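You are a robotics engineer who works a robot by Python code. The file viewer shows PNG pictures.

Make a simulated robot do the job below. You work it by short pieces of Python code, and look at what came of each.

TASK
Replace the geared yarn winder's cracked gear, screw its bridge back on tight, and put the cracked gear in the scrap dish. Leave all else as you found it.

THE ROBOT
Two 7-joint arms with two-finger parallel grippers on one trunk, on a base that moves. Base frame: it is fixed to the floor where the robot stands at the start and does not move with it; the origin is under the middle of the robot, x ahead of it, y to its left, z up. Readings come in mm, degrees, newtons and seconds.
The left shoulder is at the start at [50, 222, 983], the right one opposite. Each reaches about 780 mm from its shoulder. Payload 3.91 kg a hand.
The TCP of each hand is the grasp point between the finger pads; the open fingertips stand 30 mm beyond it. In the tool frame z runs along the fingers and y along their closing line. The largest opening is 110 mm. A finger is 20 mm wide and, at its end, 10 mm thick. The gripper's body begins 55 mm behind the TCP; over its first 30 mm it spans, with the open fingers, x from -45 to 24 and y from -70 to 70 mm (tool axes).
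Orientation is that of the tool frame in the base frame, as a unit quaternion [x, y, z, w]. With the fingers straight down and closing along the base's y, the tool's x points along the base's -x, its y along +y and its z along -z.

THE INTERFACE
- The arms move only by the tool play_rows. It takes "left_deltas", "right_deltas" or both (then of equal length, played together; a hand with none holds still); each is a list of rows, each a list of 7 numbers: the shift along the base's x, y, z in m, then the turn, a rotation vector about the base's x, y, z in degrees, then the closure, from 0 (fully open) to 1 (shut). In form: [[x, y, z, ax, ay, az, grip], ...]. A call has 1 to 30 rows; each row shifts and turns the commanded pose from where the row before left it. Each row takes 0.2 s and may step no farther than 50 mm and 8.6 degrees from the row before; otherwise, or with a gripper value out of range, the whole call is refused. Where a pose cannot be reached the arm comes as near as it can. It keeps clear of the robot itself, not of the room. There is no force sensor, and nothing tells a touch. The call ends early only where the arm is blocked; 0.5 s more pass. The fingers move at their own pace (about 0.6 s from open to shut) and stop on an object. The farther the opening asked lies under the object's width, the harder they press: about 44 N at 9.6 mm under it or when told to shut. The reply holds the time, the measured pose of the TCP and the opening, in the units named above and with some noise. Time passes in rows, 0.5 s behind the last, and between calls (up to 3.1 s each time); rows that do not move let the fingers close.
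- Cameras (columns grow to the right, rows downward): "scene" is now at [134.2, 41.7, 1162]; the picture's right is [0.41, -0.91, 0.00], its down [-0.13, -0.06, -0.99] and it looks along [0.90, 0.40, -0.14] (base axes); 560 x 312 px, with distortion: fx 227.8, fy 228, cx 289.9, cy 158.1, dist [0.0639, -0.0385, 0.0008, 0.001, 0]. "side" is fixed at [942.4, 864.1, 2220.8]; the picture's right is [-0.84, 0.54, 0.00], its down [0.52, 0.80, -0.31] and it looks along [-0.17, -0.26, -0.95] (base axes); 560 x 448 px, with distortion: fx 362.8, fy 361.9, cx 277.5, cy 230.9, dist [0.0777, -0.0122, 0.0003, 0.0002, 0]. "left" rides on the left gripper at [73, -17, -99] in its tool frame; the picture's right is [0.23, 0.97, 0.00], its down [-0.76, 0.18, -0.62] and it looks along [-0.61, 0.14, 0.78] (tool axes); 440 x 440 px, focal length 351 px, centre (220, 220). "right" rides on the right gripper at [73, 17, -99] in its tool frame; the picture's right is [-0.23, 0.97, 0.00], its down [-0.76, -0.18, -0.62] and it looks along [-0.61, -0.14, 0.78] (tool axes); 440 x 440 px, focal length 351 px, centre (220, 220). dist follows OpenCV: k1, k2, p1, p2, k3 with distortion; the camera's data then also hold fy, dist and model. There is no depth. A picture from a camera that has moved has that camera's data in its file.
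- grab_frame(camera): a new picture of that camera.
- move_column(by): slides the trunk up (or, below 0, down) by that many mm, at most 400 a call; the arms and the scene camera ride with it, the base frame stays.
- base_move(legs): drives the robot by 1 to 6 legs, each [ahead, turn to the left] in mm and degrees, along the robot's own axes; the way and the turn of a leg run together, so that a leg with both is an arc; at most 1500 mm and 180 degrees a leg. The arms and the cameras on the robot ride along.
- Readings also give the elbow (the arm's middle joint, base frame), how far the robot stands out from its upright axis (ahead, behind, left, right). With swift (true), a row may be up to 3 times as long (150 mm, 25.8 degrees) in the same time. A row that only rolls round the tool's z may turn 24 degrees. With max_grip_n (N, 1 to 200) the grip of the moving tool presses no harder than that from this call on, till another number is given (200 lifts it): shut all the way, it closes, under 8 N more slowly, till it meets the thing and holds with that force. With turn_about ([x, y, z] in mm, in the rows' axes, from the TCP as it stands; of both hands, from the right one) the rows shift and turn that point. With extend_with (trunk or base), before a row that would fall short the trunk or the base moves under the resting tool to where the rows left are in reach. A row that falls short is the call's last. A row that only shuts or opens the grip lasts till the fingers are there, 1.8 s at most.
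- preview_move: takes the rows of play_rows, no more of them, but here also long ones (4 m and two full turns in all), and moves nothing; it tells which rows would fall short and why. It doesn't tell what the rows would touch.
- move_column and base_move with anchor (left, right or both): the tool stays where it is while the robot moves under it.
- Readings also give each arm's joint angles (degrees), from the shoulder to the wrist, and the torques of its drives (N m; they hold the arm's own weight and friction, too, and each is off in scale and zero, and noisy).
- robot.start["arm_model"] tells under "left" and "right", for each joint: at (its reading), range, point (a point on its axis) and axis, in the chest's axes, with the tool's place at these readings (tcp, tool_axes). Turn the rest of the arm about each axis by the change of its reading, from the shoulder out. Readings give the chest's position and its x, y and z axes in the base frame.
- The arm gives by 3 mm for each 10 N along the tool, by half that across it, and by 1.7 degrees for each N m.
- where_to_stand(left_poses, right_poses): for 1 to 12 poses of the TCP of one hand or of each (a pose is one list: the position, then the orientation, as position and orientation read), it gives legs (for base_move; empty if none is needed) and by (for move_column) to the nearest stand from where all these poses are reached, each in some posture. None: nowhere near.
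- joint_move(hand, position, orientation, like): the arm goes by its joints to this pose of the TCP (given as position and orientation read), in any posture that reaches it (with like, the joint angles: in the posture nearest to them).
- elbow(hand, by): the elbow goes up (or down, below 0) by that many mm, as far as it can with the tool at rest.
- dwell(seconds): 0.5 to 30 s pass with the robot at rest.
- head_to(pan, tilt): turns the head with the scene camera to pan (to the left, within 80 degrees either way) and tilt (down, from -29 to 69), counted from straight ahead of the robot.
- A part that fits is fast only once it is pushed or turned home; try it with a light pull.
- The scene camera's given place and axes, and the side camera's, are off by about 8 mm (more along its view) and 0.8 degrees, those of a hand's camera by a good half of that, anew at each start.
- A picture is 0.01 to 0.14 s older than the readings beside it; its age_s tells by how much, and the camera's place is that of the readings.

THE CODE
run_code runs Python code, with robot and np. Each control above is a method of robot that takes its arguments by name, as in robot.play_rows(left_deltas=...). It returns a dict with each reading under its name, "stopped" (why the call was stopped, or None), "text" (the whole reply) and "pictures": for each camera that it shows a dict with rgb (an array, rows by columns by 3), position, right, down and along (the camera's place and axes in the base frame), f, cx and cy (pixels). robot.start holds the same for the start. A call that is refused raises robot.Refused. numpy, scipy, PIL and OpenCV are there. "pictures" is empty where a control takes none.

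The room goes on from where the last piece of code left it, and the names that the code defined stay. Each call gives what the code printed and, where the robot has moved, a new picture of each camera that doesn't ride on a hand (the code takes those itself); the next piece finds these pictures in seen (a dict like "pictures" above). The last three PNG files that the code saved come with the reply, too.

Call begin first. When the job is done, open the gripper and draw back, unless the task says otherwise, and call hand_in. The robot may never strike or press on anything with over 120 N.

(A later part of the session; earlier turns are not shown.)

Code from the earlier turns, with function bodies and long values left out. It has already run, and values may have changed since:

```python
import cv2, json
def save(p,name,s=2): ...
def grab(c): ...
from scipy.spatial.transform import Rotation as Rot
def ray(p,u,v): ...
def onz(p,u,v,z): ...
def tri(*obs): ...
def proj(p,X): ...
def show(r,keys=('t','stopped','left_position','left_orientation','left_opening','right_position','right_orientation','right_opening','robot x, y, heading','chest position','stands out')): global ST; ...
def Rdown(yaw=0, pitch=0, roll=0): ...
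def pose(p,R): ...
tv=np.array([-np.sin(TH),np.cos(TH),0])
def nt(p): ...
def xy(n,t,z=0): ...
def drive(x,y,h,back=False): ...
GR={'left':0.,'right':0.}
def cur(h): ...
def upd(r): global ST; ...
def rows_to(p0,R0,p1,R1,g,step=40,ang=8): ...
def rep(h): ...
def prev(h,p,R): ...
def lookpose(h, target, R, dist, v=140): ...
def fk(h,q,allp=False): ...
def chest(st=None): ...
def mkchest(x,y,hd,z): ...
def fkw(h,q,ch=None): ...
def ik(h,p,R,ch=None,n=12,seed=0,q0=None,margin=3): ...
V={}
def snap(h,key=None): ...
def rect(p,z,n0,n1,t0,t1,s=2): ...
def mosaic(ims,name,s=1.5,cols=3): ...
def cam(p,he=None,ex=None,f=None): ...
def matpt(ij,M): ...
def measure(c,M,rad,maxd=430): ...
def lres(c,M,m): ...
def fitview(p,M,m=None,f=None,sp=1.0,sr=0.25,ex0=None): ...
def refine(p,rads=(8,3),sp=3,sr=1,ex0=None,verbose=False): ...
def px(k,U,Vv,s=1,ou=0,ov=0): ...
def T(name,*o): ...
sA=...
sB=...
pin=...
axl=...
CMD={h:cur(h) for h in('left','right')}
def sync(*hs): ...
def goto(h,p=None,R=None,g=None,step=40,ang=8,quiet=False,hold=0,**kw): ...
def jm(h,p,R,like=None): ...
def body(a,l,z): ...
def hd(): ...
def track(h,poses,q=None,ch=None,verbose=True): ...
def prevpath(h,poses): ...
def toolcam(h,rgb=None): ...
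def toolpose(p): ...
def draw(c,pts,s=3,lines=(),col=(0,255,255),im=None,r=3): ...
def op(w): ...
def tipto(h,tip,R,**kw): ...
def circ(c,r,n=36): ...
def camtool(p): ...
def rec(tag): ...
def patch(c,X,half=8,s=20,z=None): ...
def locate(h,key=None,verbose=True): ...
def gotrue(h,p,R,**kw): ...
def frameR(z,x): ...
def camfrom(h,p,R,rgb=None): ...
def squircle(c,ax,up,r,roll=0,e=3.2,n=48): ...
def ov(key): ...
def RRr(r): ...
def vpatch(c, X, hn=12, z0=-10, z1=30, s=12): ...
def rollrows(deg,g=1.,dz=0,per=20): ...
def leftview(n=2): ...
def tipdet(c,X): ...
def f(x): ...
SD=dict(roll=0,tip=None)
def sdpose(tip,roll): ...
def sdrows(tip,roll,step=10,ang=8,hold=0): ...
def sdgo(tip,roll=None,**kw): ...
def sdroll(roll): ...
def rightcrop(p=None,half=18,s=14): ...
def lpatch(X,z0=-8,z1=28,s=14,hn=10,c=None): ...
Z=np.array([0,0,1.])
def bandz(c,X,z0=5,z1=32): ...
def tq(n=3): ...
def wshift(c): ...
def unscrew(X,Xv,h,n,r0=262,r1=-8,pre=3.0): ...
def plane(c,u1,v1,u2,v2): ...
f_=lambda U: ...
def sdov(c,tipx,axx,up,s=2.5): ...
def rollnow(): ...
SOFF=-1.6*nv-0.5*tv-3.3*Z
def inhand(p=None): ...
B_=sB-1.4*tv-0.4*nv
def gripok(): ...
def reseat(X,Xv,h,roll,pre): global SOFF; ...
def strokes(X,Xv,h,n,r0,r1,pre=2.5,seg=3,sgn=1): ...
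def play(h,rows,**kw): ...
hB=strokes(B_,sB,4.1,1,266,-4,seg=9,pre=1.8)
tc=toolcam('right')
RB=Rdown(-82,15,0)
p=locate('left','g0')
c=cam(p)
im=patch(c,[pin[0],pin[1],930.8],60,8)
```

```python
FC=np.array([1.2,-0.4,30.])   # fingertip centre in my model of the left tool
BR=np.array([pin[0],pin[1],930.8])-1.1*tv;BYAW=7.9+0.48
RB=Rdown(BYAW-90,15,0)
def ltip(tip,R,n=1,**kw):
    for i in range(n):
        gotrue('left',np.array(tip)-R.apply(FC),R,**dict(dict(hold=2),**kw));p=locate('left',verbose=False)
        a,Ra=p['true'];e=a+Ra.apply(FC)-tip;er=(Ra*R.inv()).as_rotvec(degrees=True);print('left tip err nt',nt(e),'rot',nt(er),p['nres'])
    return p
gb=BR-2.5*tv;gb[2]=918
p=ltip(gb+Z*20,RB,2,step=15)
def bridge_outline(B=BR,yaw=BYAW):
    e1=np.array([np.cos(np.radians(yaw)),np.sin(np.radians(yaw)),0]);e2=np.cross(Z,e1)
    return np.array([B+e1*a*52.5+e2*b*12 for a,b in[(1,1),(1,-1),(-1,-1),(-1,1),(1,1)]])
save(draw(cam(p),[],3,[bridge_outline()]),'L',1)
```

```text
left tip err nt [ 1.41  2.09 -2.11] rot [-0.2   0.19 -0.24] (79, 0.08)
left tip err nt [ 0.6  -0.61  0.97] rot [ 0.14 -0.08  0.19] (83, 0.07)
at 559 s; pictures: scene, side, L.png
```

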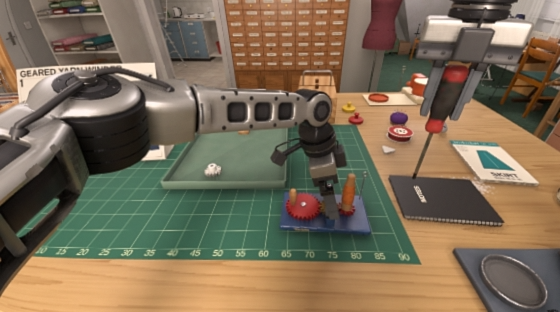

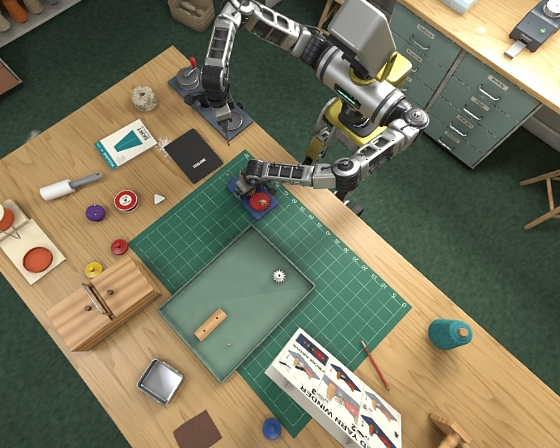

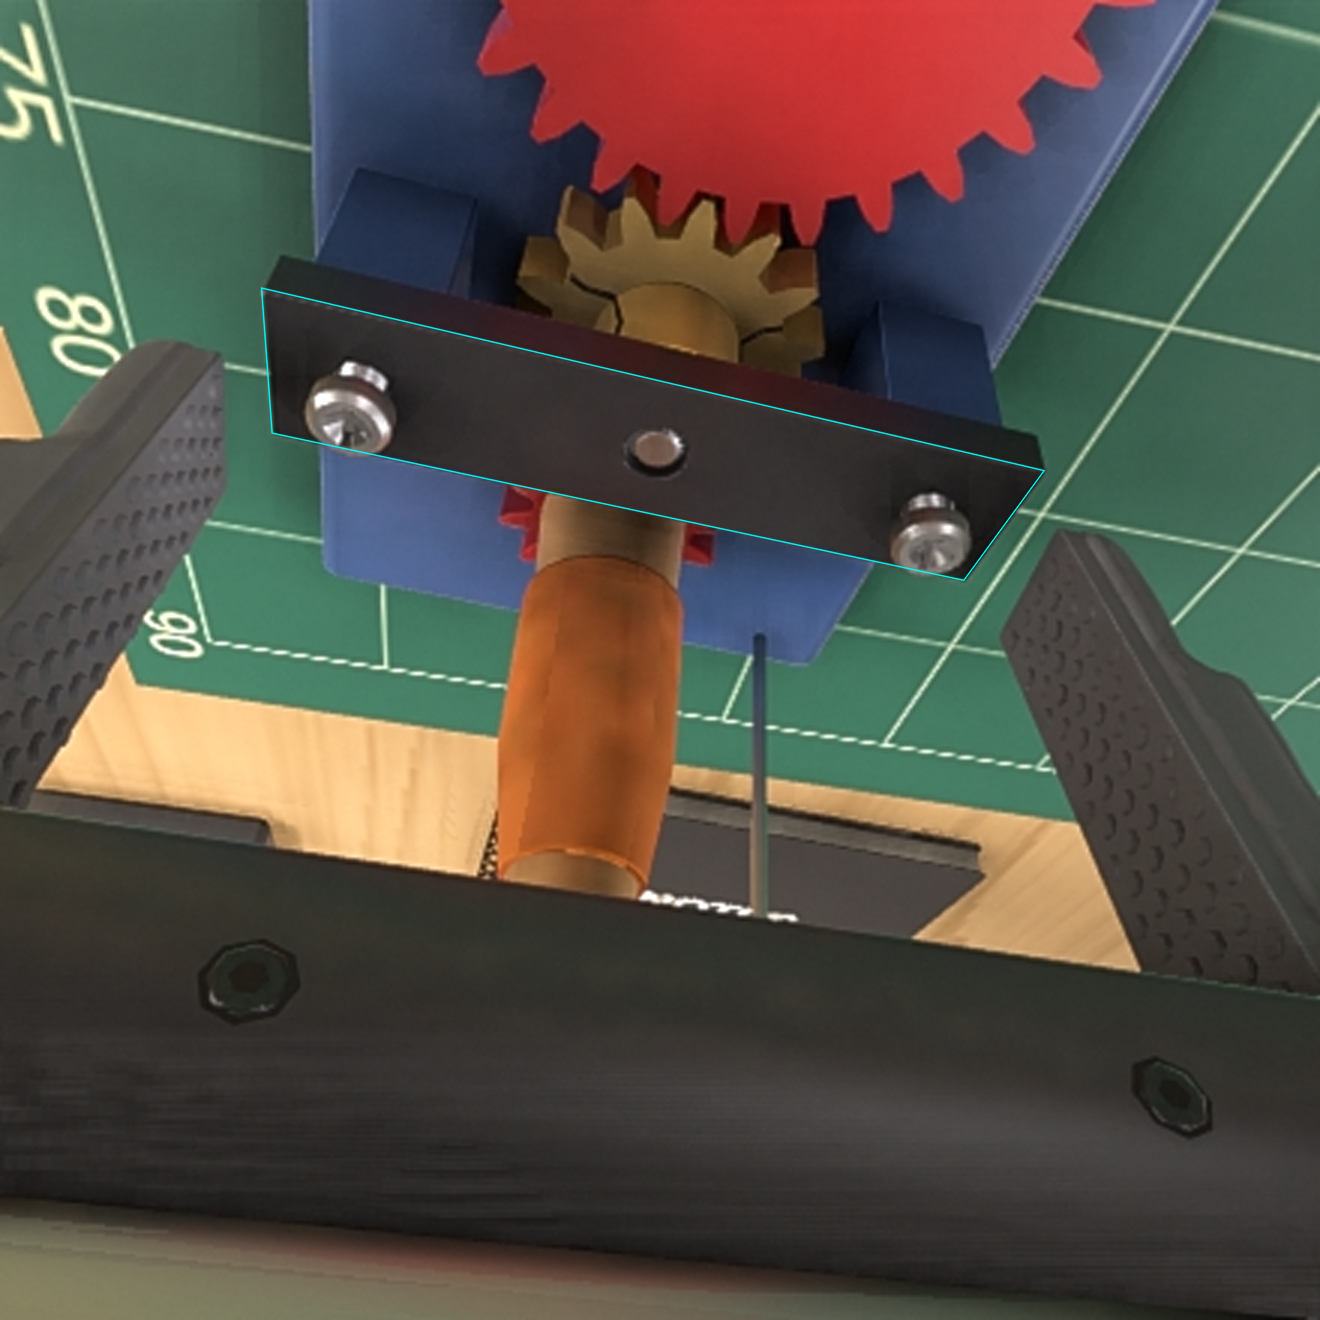

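```python
RB=Rdown(BYAW-90,5,0)
gb=BR-0.2*tv;gb[2]=925.3
p=ltip(gb+Z*12,RB,2,step=15)
p=ltip(gb,RB,2,step=3);V['g1']=p
save(draw(cam(p),[],3,[bridge_outline()]),'L',1)
```

```text
left tip err nt [-0.5   0.02 -0.75] rot [ 0.03  0.23 -0.09] (87, 0.1)
left tip err nt [ 0.34 -0.13  0.58] rot [-0.04  0.16 -0.09] (89, 0.11)
left tip err nt [ 0.86 -0.2  -1.1 ] rot [ 0.01 -0.32 -0.1 ] (79, 0.11)
left tip err nt [ 0.22 -0.42  0.58] rot [-0.04  0.18  0.42] (84, 0.11)
at 563 s; pictures: scene, side, L.png
```

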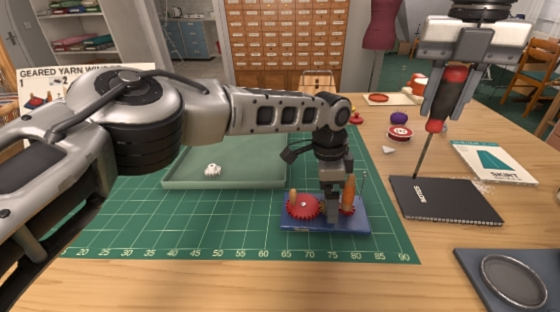

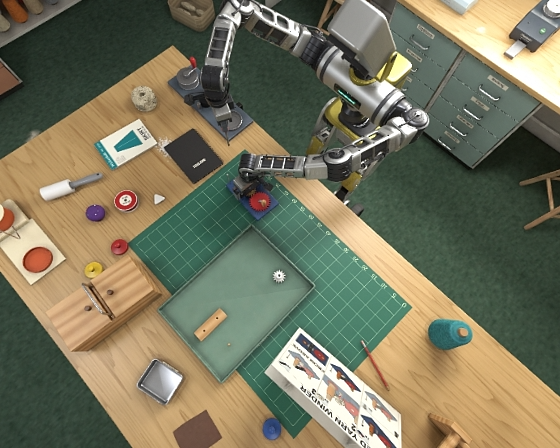

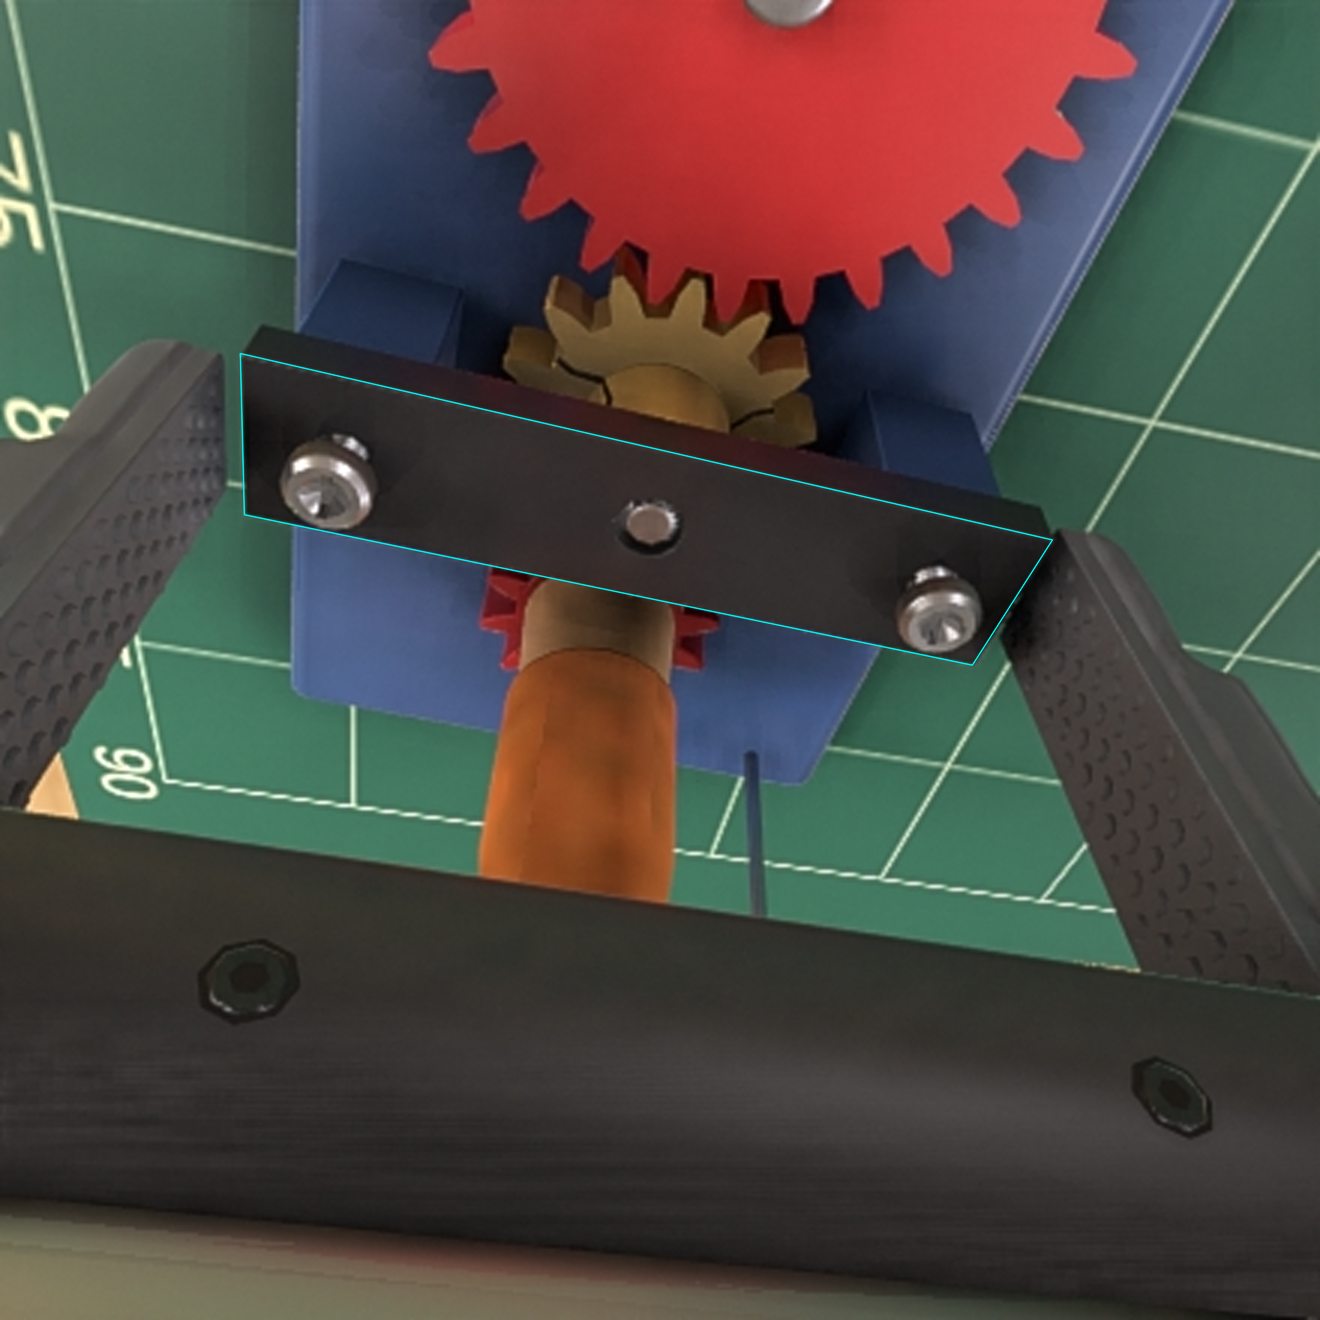

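```python
tc=toolcam('left')
def crop(p,u,v,half=14,s=16): 
    M=np.array([[s,0,-(u-half)*s],[0,s,-(v-half)*s]],float);return cv2.warpAffine(np.ascontiguousarray(p['rgb']),M,(2*half*s,2*half*s),flags=cv2.INTER_CUBIC)
print(V['m5'].keys())
save(np.hstack([crop(V['m4'],74,118),crop(V['m4'],353,177),crop(V['m5'],149,133),crop(V['m5'],291,163)]),'M',1)
```

```text
dict_keys(['position', 'right', 'down', 'along', 'f', 'cx', 'cy', 'age_s', 'rgb', 'hand', 'tp', 'tR', 'q', 'base', 'ex', 'nres', 'true'])
at 563 s; pictures: M.png
```

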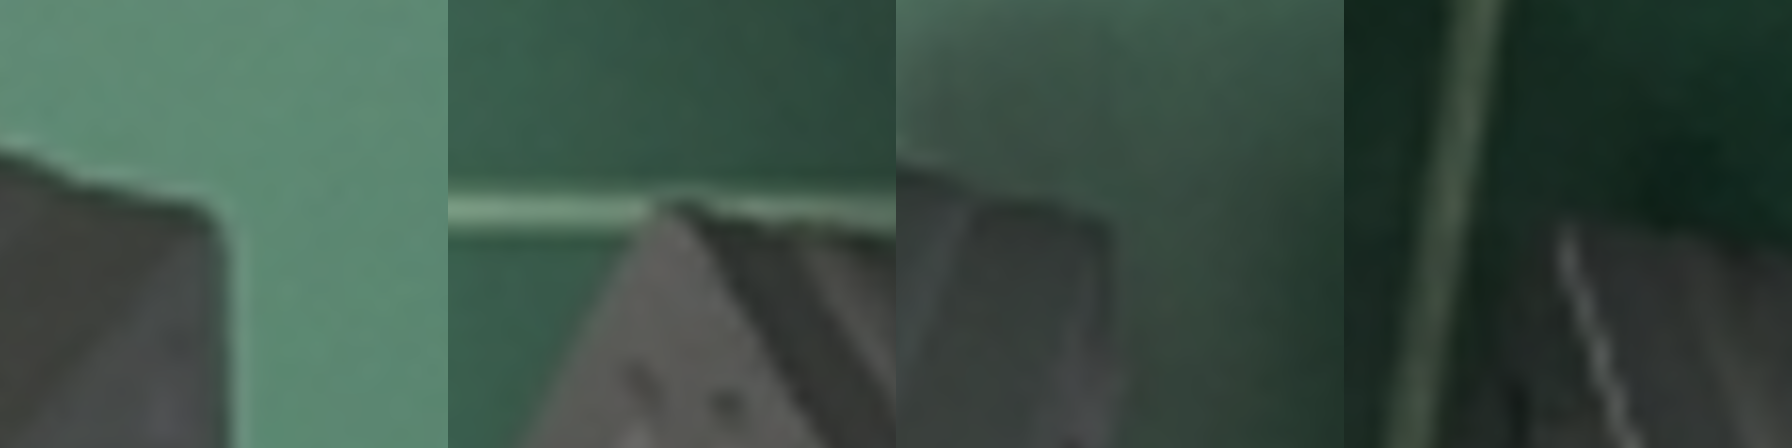

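```python
cs=[(74+(228-224)/16,118+(208-224)/16),(353+(668-448-224)/16,177+(200-224)/16),(149+(1116-896-224)/16,133+(213-224)/16),(291+(1562-1344-224)/16,163+(215-224)/16)]
for zz_ in(26,28,30,32):
    P=[]
    for u,v in cs:
        o,d=ray(tc,u,v);P.append(o+d*(zz_-o[2])/d[2])
    P=np.array(P);print(zz_,'sep110',P[1,1]-P[0,1],'sep55',P[3,1]-P[2,1],'diff',P[1,1]-P[0,1]-P[3,1]+P[2,1],'mid',(P[0,1]+P[1,1])/2,(P[2,1]+P[3,1])/2,P[:,0])
```

```text
26 sep110 108.74759141329682 sep55 55.56041724697996 diff 53.187174166316865 mid -1.095391988028375 -1.0577701460800206 [12.47 13.82 12.93 13.49]
28 sep110 110.53913539265127 sep55 56.475738034462495 diff 54.06339735818877 mid -0.8288622838018753 -0.7906206471200576 [11.47 12.83 11.94 12.5 ]
30 sep110 112.33067937200576 sep55 57.39105882194505 diff 54.9396205500607 mid -0.5623325795753757 -0.5234711481600911 [10.46 11.85 10.94 11.52]
32 sep110 114.12222335136022 sep55 58.306379609427594 diff 55.815843741932625 mid -0.29580287534887617 -0.25632164920012634 [ 9.46 10.87  9.94 10.53]
at 563 s; pictures: none, as the robot has not moved
```

```python
play('left',[[0,0,0,0,0,0,1.]]*3,max_grip_n=22);rep('left');p=locate('left','g2');a,Ra=p['true']
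BRL=(Ra.inv().apply(BR-a),Ra.inv()*Rot.from_euler('z',BYAW,degrees=True));print(BRL[0])
ims=[draw(cam(p),[axl],1.5,[bridge_outline()])];print(ST['left_joint torques'])
for dz in(3,3):
    goto('left',CMD['left'][0]+Z*dz,step=1,hold=1,quiet=True);p=locate('left');print(ST['left_joint torques'],ST['left_opening'])
    a,Ra=p['true'];ims.append(draw(cam(p),[axl,pin],1.5,[bridge_outline(a+Ra.apply(BRL[0]))]))
save(np.hstack(ims),'M',1)
```

```text
left p [693.8 308.8 956.5] nt [729.66 210.51 956.5 ] z [ 0.01 -0.09 -1.  ] y [ 0.99  0.15 -0.01] open 104.0 q [97.2, -8.7, -113.8, 51.6, 115.3, -71.5, -37.9]
left true nt [730.31 207.56 955.92] off [-0.28 -2.05 -0.33] [ 0.45 -0.01  0.42] (79, 0.09)
[ 1.45 -0.56 25.09]
[21.51, 0.59, 4.1, -2.39, -0.09, 0.17, 0.04]
left true nt [730.4  207.39 959.05] off [-0.17 -2.2  -0.19] [0.45 0.02 0.41] (81, 0.09)
[22.82, 0.98, 4.52, -2.86, 0.01, 0.0, -0.03] 104.0
left true nt [730.34 208.01 959.91] off [-0.31 -1.6  -2.34] [ 0.45 -0.09  0.43] (80, 0.1)
[25.0, 0.57, 5.12, -3.87, -0.08, 0.0, -0.01] 104.0
at 566 s; pictures: scene, side, M.png
```

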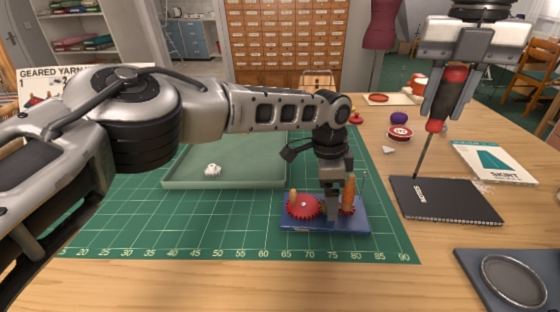

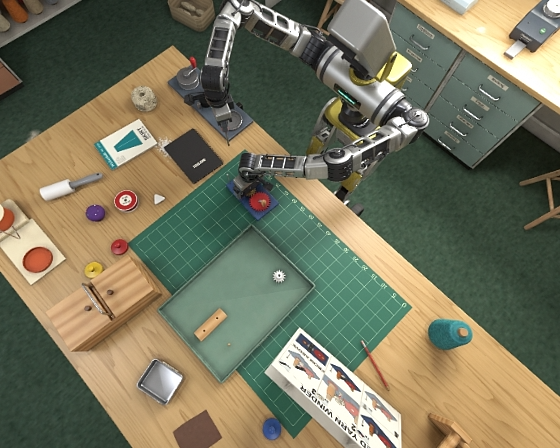

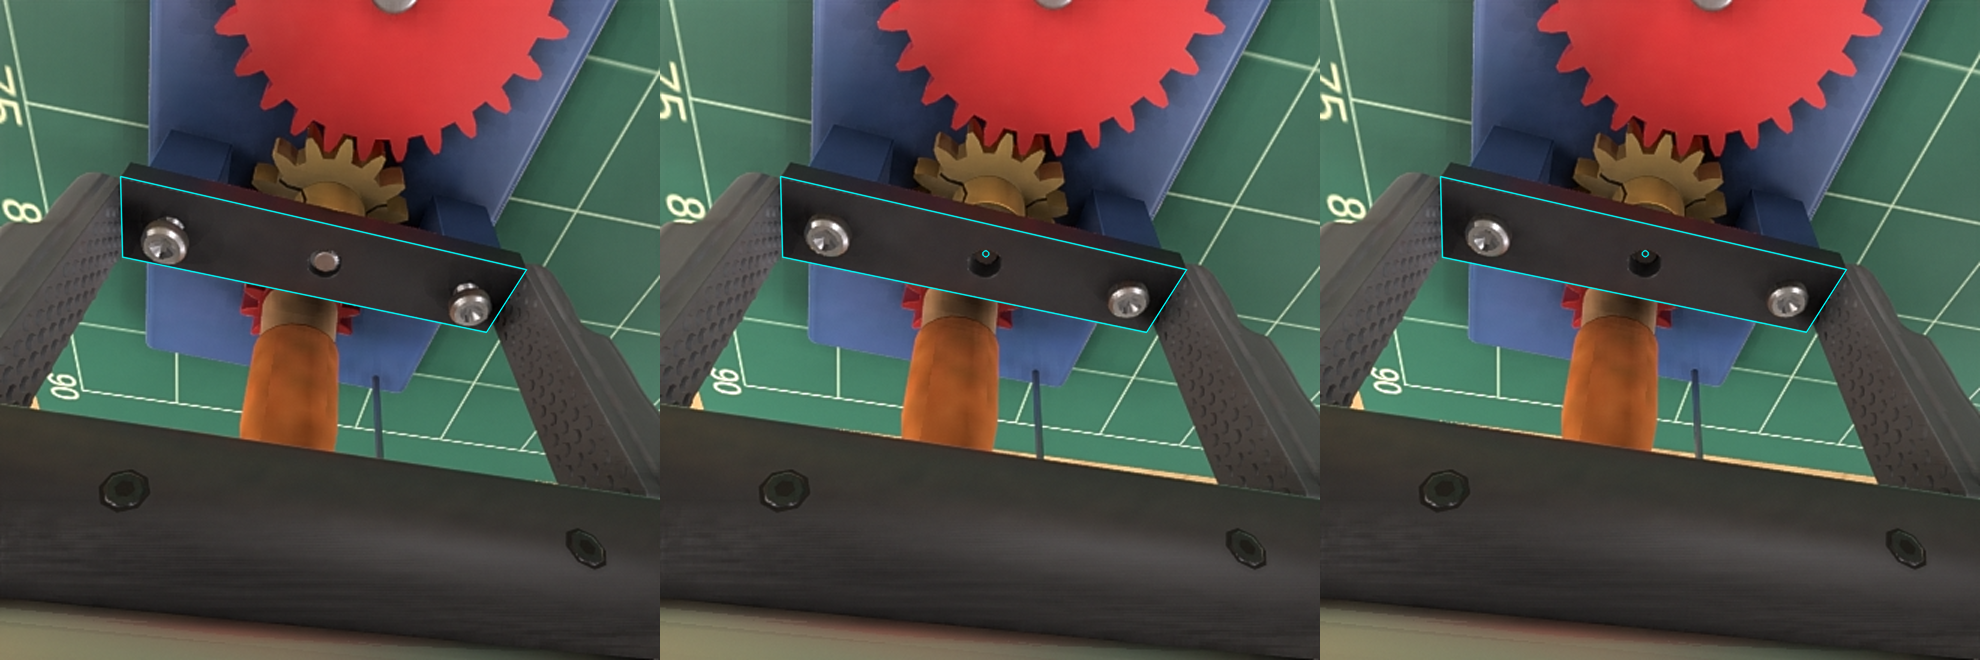

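```python
ims=[]
for dz in(0,1.5):
    goto('left',CMD['left'][0]+Z*dz,step=.5,hold=3,quiet=True);p=locate('left');print(ST['left_joint torques'],ST['left_opening'])
    a,Ra=p['true'];ims.append(draw(cam(p),[axl,pin],2,[bridge_outline(a+Ra.apply(BRL[0]))]))
save(np.hstack(ims),'M',1)
```

```text
left true nt [730.56 207.99 961.38] off [-0.09 -1.59 -0.86] [0.46 0.01 0.41] (83, 0.09)
[22.08, 0.65, 4.38, -2.8, -0.03, 0.06, -0.03] 104.0
left true nt [730.14 207.86 963.61] off [-0.48 -1.77 -0.14] [ 0.46 -0.01  0.43] (83, 0.1)
[22.57, 0.33, 4.51, -2.92, -0.01, 0.07, -0.02] 104.0
at 568 s; pictures: scene, side, M.png
```

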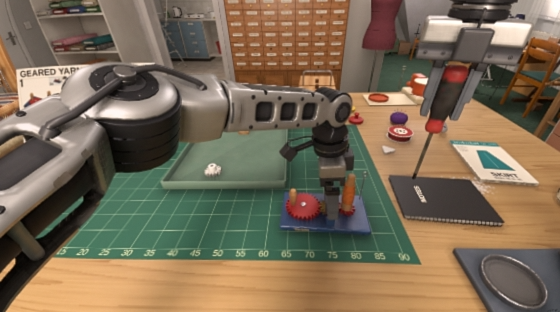

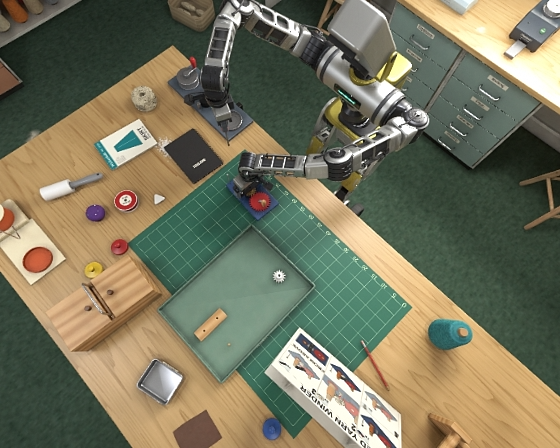

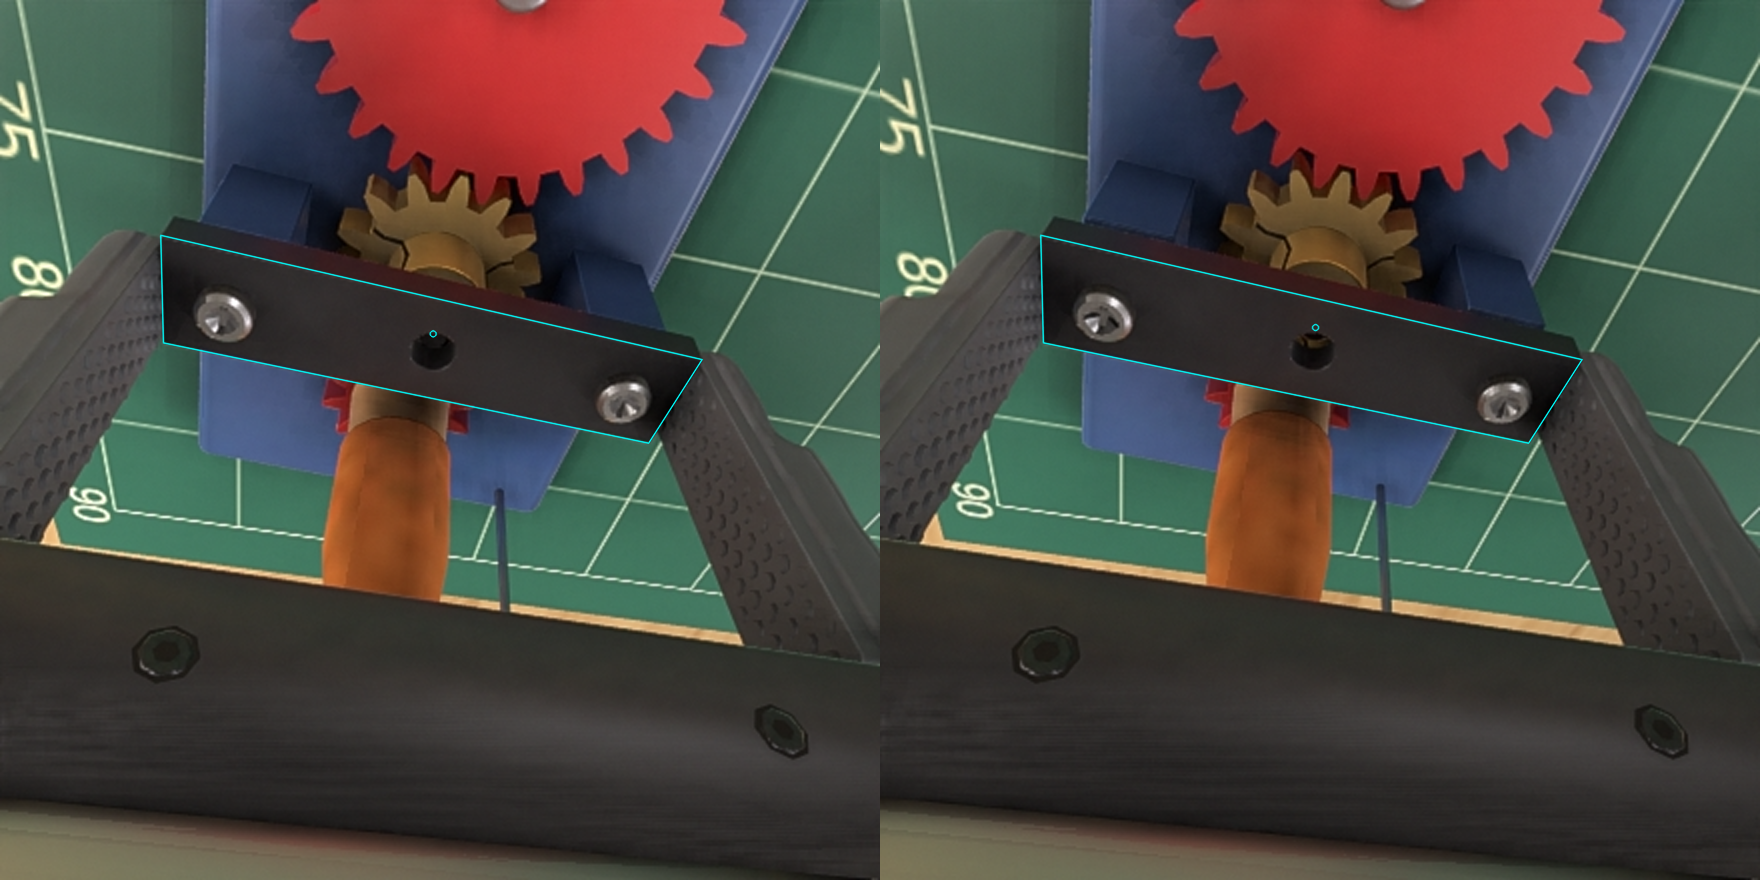

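```python
goto('left',CMD['left'][0]+Z*10,step=1.5,hold=1,quiet=True);p=locate('left');print(ST['left_joint torques'],ST['left_opening'])
goto('left',CMD['left'][0]+Z*25,step=4,hold=2,quiet=True);p=locate('left','g3')
a,Ra=p['true'];save(draw(cam(p),[axl,pin],3,[bridge_outline(a+Ra.apply(BRL[0]))]),'L',1)
C=grab('scene');save(C['rgb'][150:240,280:380],'C',8)
```

```text
left true nt [730.53 208.02 973.35] off [-0.12 -1.57 -0.39] [ 0.49 -0.07  0.44] (84, 0.11)
[22.37, 1.06, 4.46, -2.71, -0.02, 0.06, -0.02] 104.0
left true nt [730.06 207.78 998.58] off [-0.56 -1.87 -0.17] [ 0.5  -0.11  0.51] (92, 0.11)
at 572 s; pictures: scene, side, L.png, C.png
```

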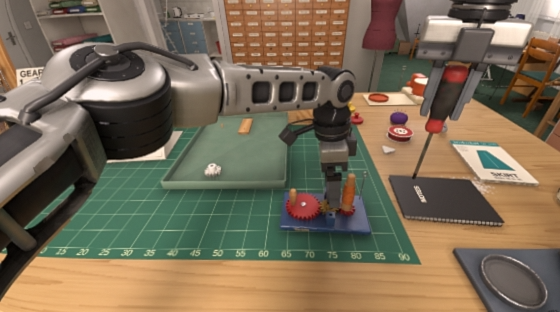

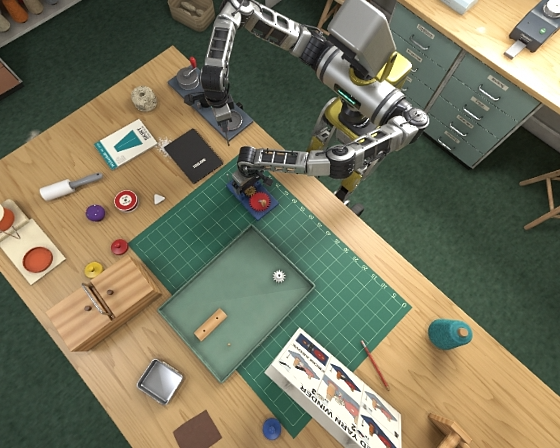

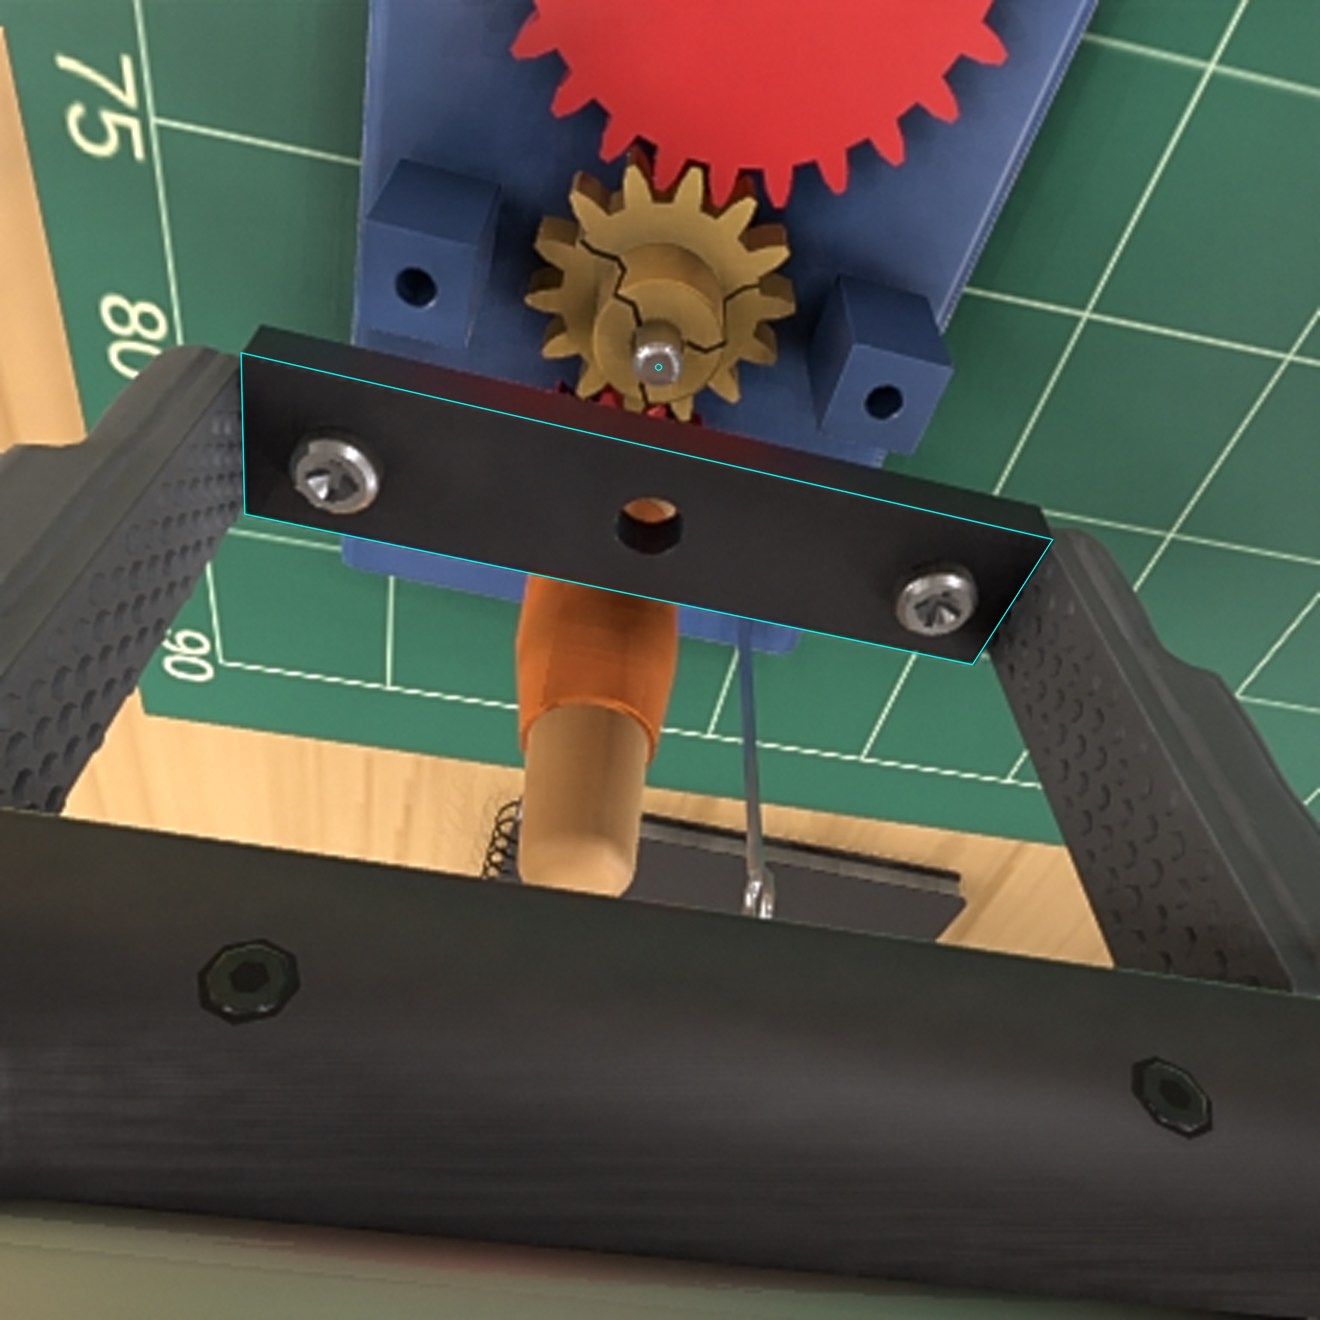

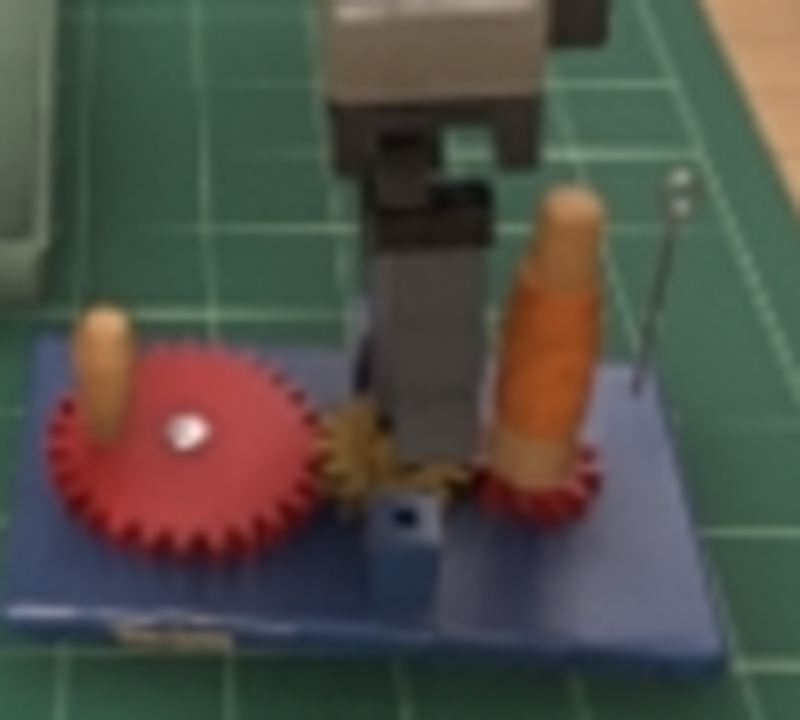

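```python
def bridge_to(B,yaw=BYAW,n=1,key=None,**kw):
    R=Rot.from_euler('z',yaw,degrees=True)*BRL[1].inv()
    for i in range(n):
        gotrue('left',np.array(B)-R.apply(BRL[0]),R,**dict(dict(hold=2),**kw));p=locate('left',key,verbose=False)
        a,Ra=p['true'];e=a+Ra.apply(BRL[0])-B;er=(Ra*R.inv()).as_rotvec(degrees=True);print('bridge err nt',nt(e),'rot',nt(er),p['nres'],ST['left_joint torques'][0],ST['left_opening'])
    return p
goto('left',CMD['left'][0]+Z*20,step=10,quiet=True)
BM=xy(705,430,879.2+7.2)
bridge_to(BM+Z*105,step=20)
ims=[]
for dz in(20,12,8,4):
    p=bridge_to(BM+Z*dz,step=12 if dz==20 else 1.5);ims.append(p['rgb'][80:260,40:400])
save(np.vstack([np.hstack(ims[:2]),np.hstack(ims[2:])]),'M',2.5)
```

```text
bridge err nt [-3.41  2.08  1.97] rot [-0.04  0.01 -0.61] (149, 0.16) 20.82 104.0
bridge err nt [ 0.92 -0.55 -1.65] rot [-0.03  0.13 -0.07] (98, 0.1) 22.1 104.0
bridge err nt [0.29 0.85 0.43] rot [-0.06  0.13 -0.06] (104, 0.11) 20.91 104.0
bridge err nt [-0.1  -0.39 -0.74] rot [-0.06 -0.14  0.3 ] (96, 0.12) 21.68 104.0
bridge err nt [-0.16  0.48  1.01] rot [-0.05 -0.16  0.29] (97, 0.15) 21.0 104.0
at 582 s; pictures: scene, side, M.png
```

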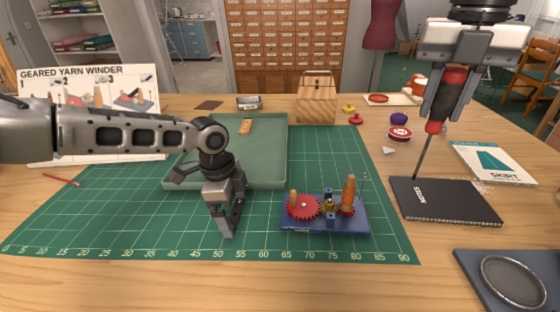

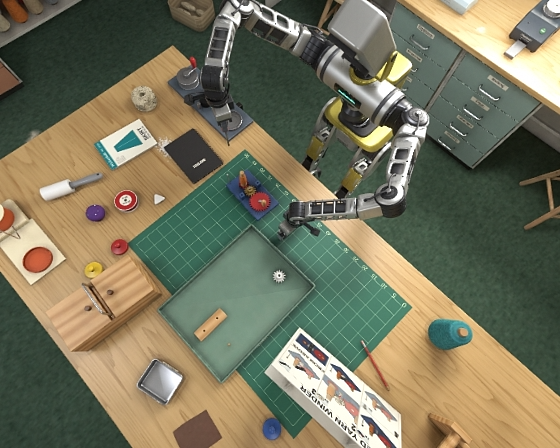

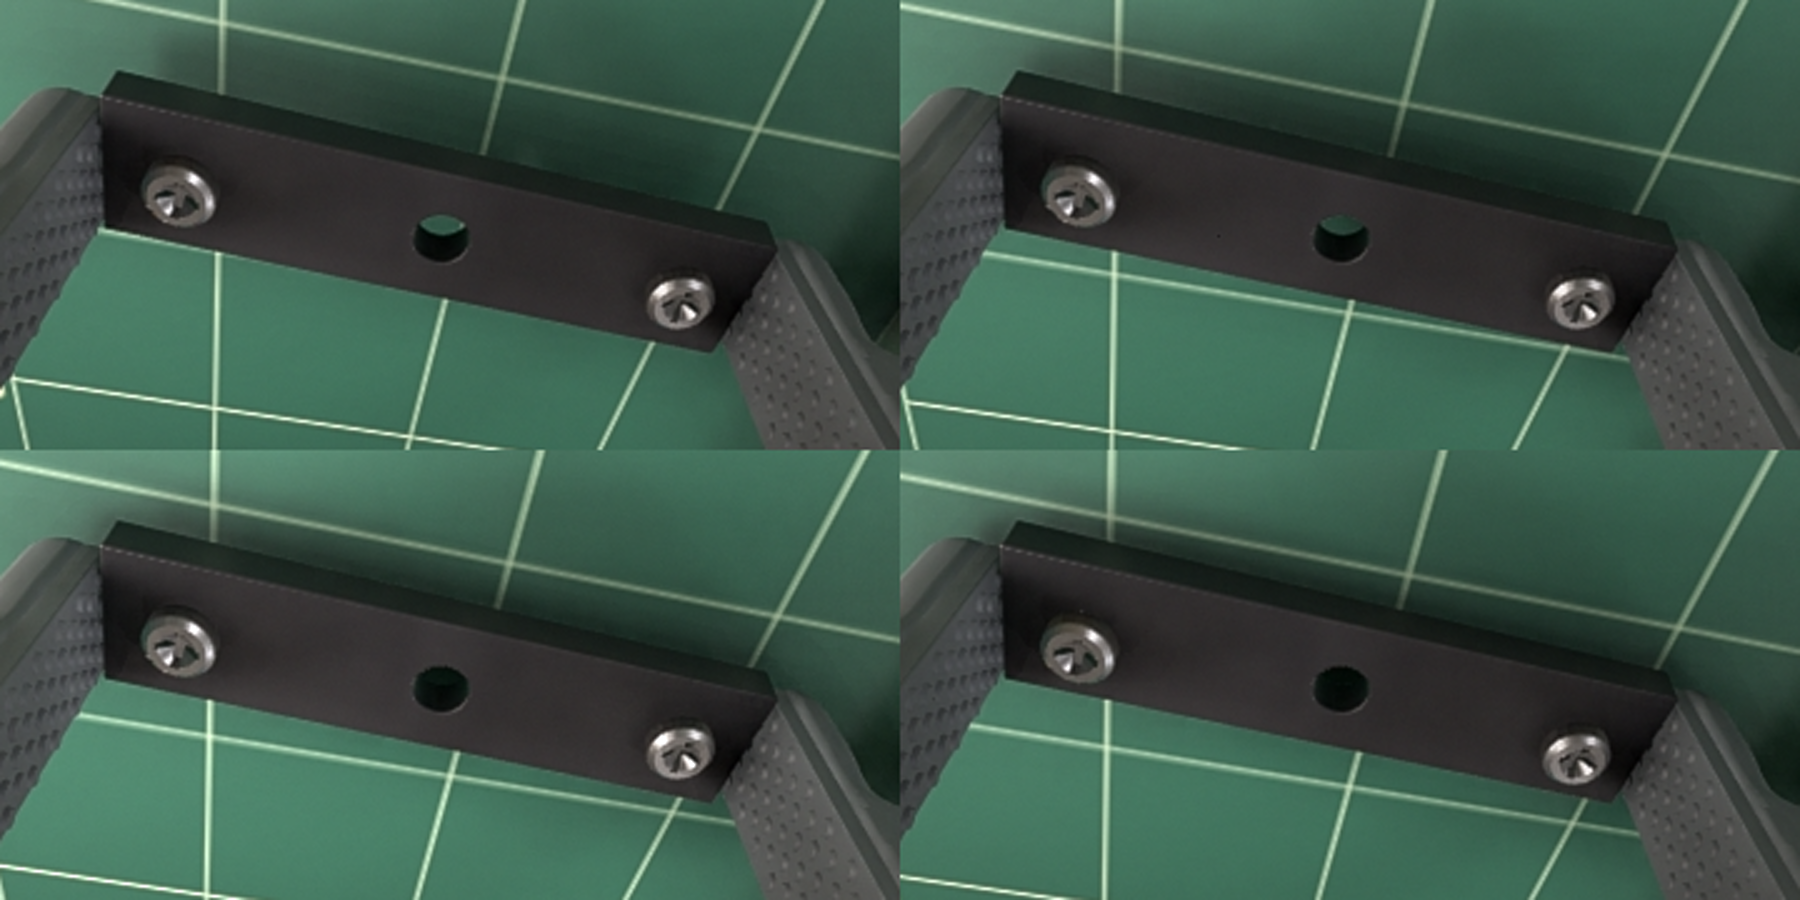

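```python
goto('left',CMD['left'][0]-Z*5.6,step=1,hold=2,quiet=True);p=locate('left','g4');a,Ra=p['true'];print(nt(a+Ra.apply(BRL[0])-BM),ST['left_joint torques'])
play('left',[[0,0,0,0,0,0,0.]]*3);snap('left','g5')
goto('left',CMD['left'][0]+Z*12,step=3,quiet=True)
goto('left',CMD['left'][0]+Z*40,step=15,hold=1,quiet=True);p=locate('left','g6')
mosaic([V['g4'],V['g5'],draw(cam(p),[],1,[bridge_outline(BM)])],'M',1.5)
```

```text
left true nt [705.   430.88 911.13] off [-3.74 -0.13  1.09] [ 0.29 -0.15  0.38] (91, 0.15)
[-0.57  0.11 -0.39] [20.31, -0.59, 5.39, -1.86, -0.02, 0.0, -0.05]
left true nt [705.96 429.63 964.29] off [-2.62 -1.23  2.24] [ 0.33 -0.05 -0.18] (134, 0.17)
at 587 s; pictures: scene, side, M.png
```

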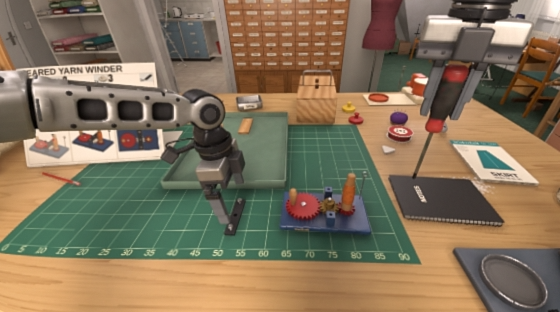

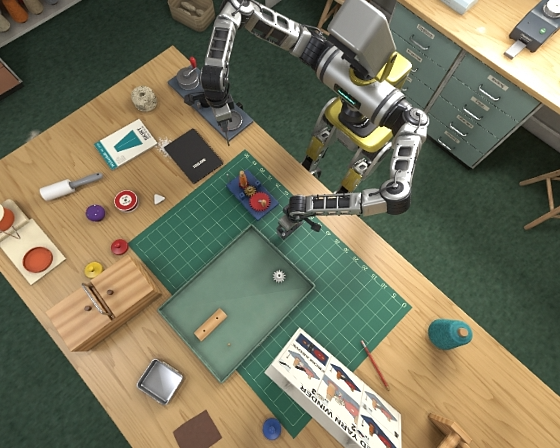

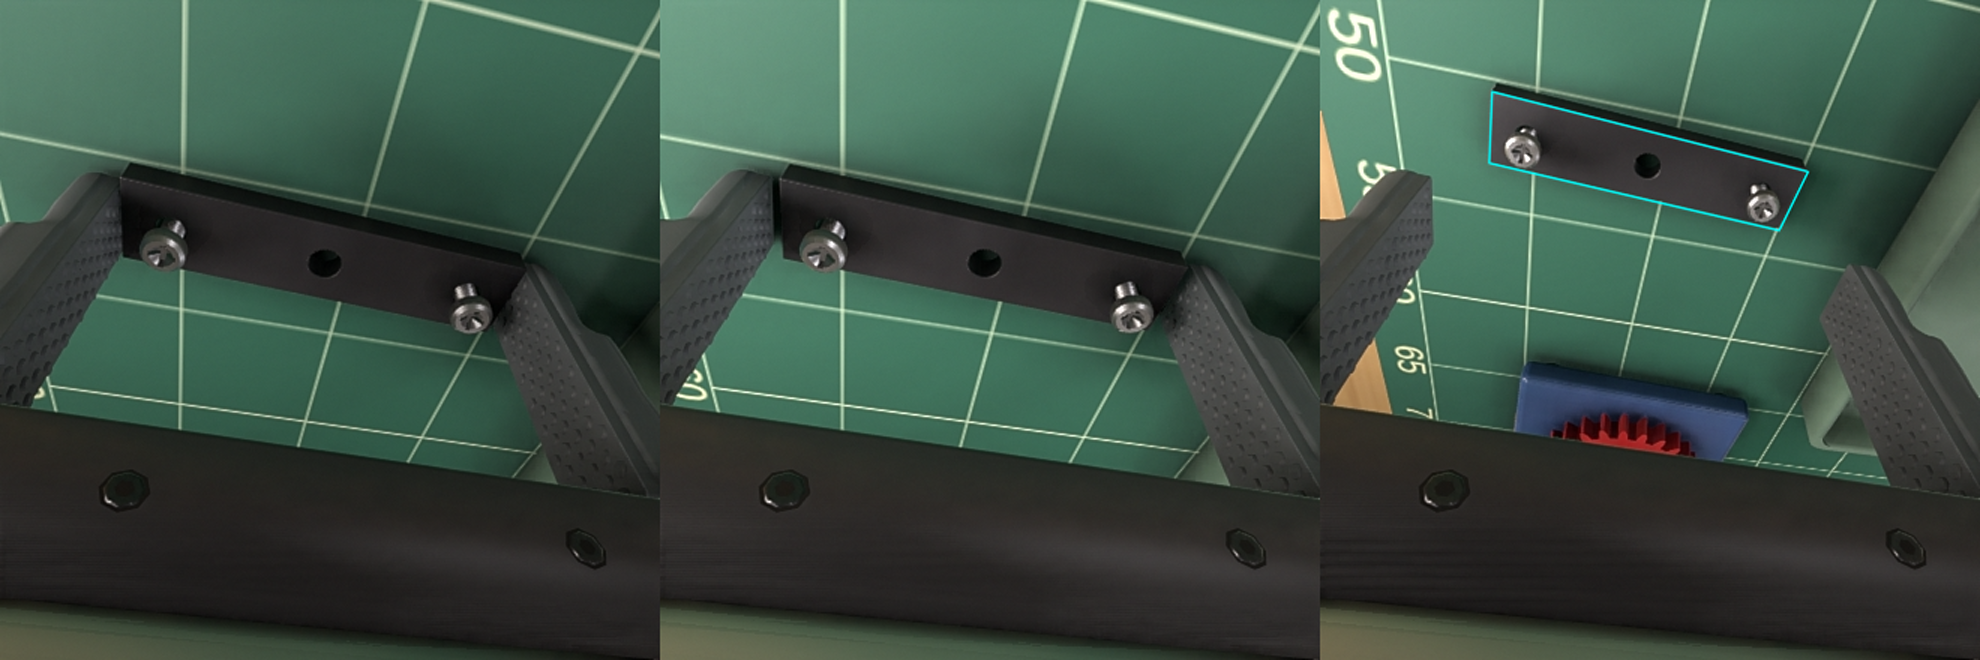

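```python
RG=Rdown(BYAW-90,15,0)
goto('left',CMD['left'][0]+Z*70,quiet=True,g=op(70))
p=ltip(pin+Z*50+tv*12,RG,1);V['k0']=p
p=ltip(pin+Z*15+tv*0,RG,1,step=15);V['k1']=p
save(p,'L',3)
save(np.hstack([patch(cam(V[k]),[pin[0],pin[1],z],52,5.5) for k,z in(('k1',907.5),('k1',921),('g3',923.6))]),'M',1)
```

```text
left tip err nt [-0.1   2.78 -1.13] rot [ 0.35 -0.13  0.36] (114, 0.1)
left tip err nt [ 1.79 -4.2  -1.5 ] rot [-0.22 -0.12  0.36] (79, 0.09)
at 591 s; pictures: scene, side, L.png, M.png
```

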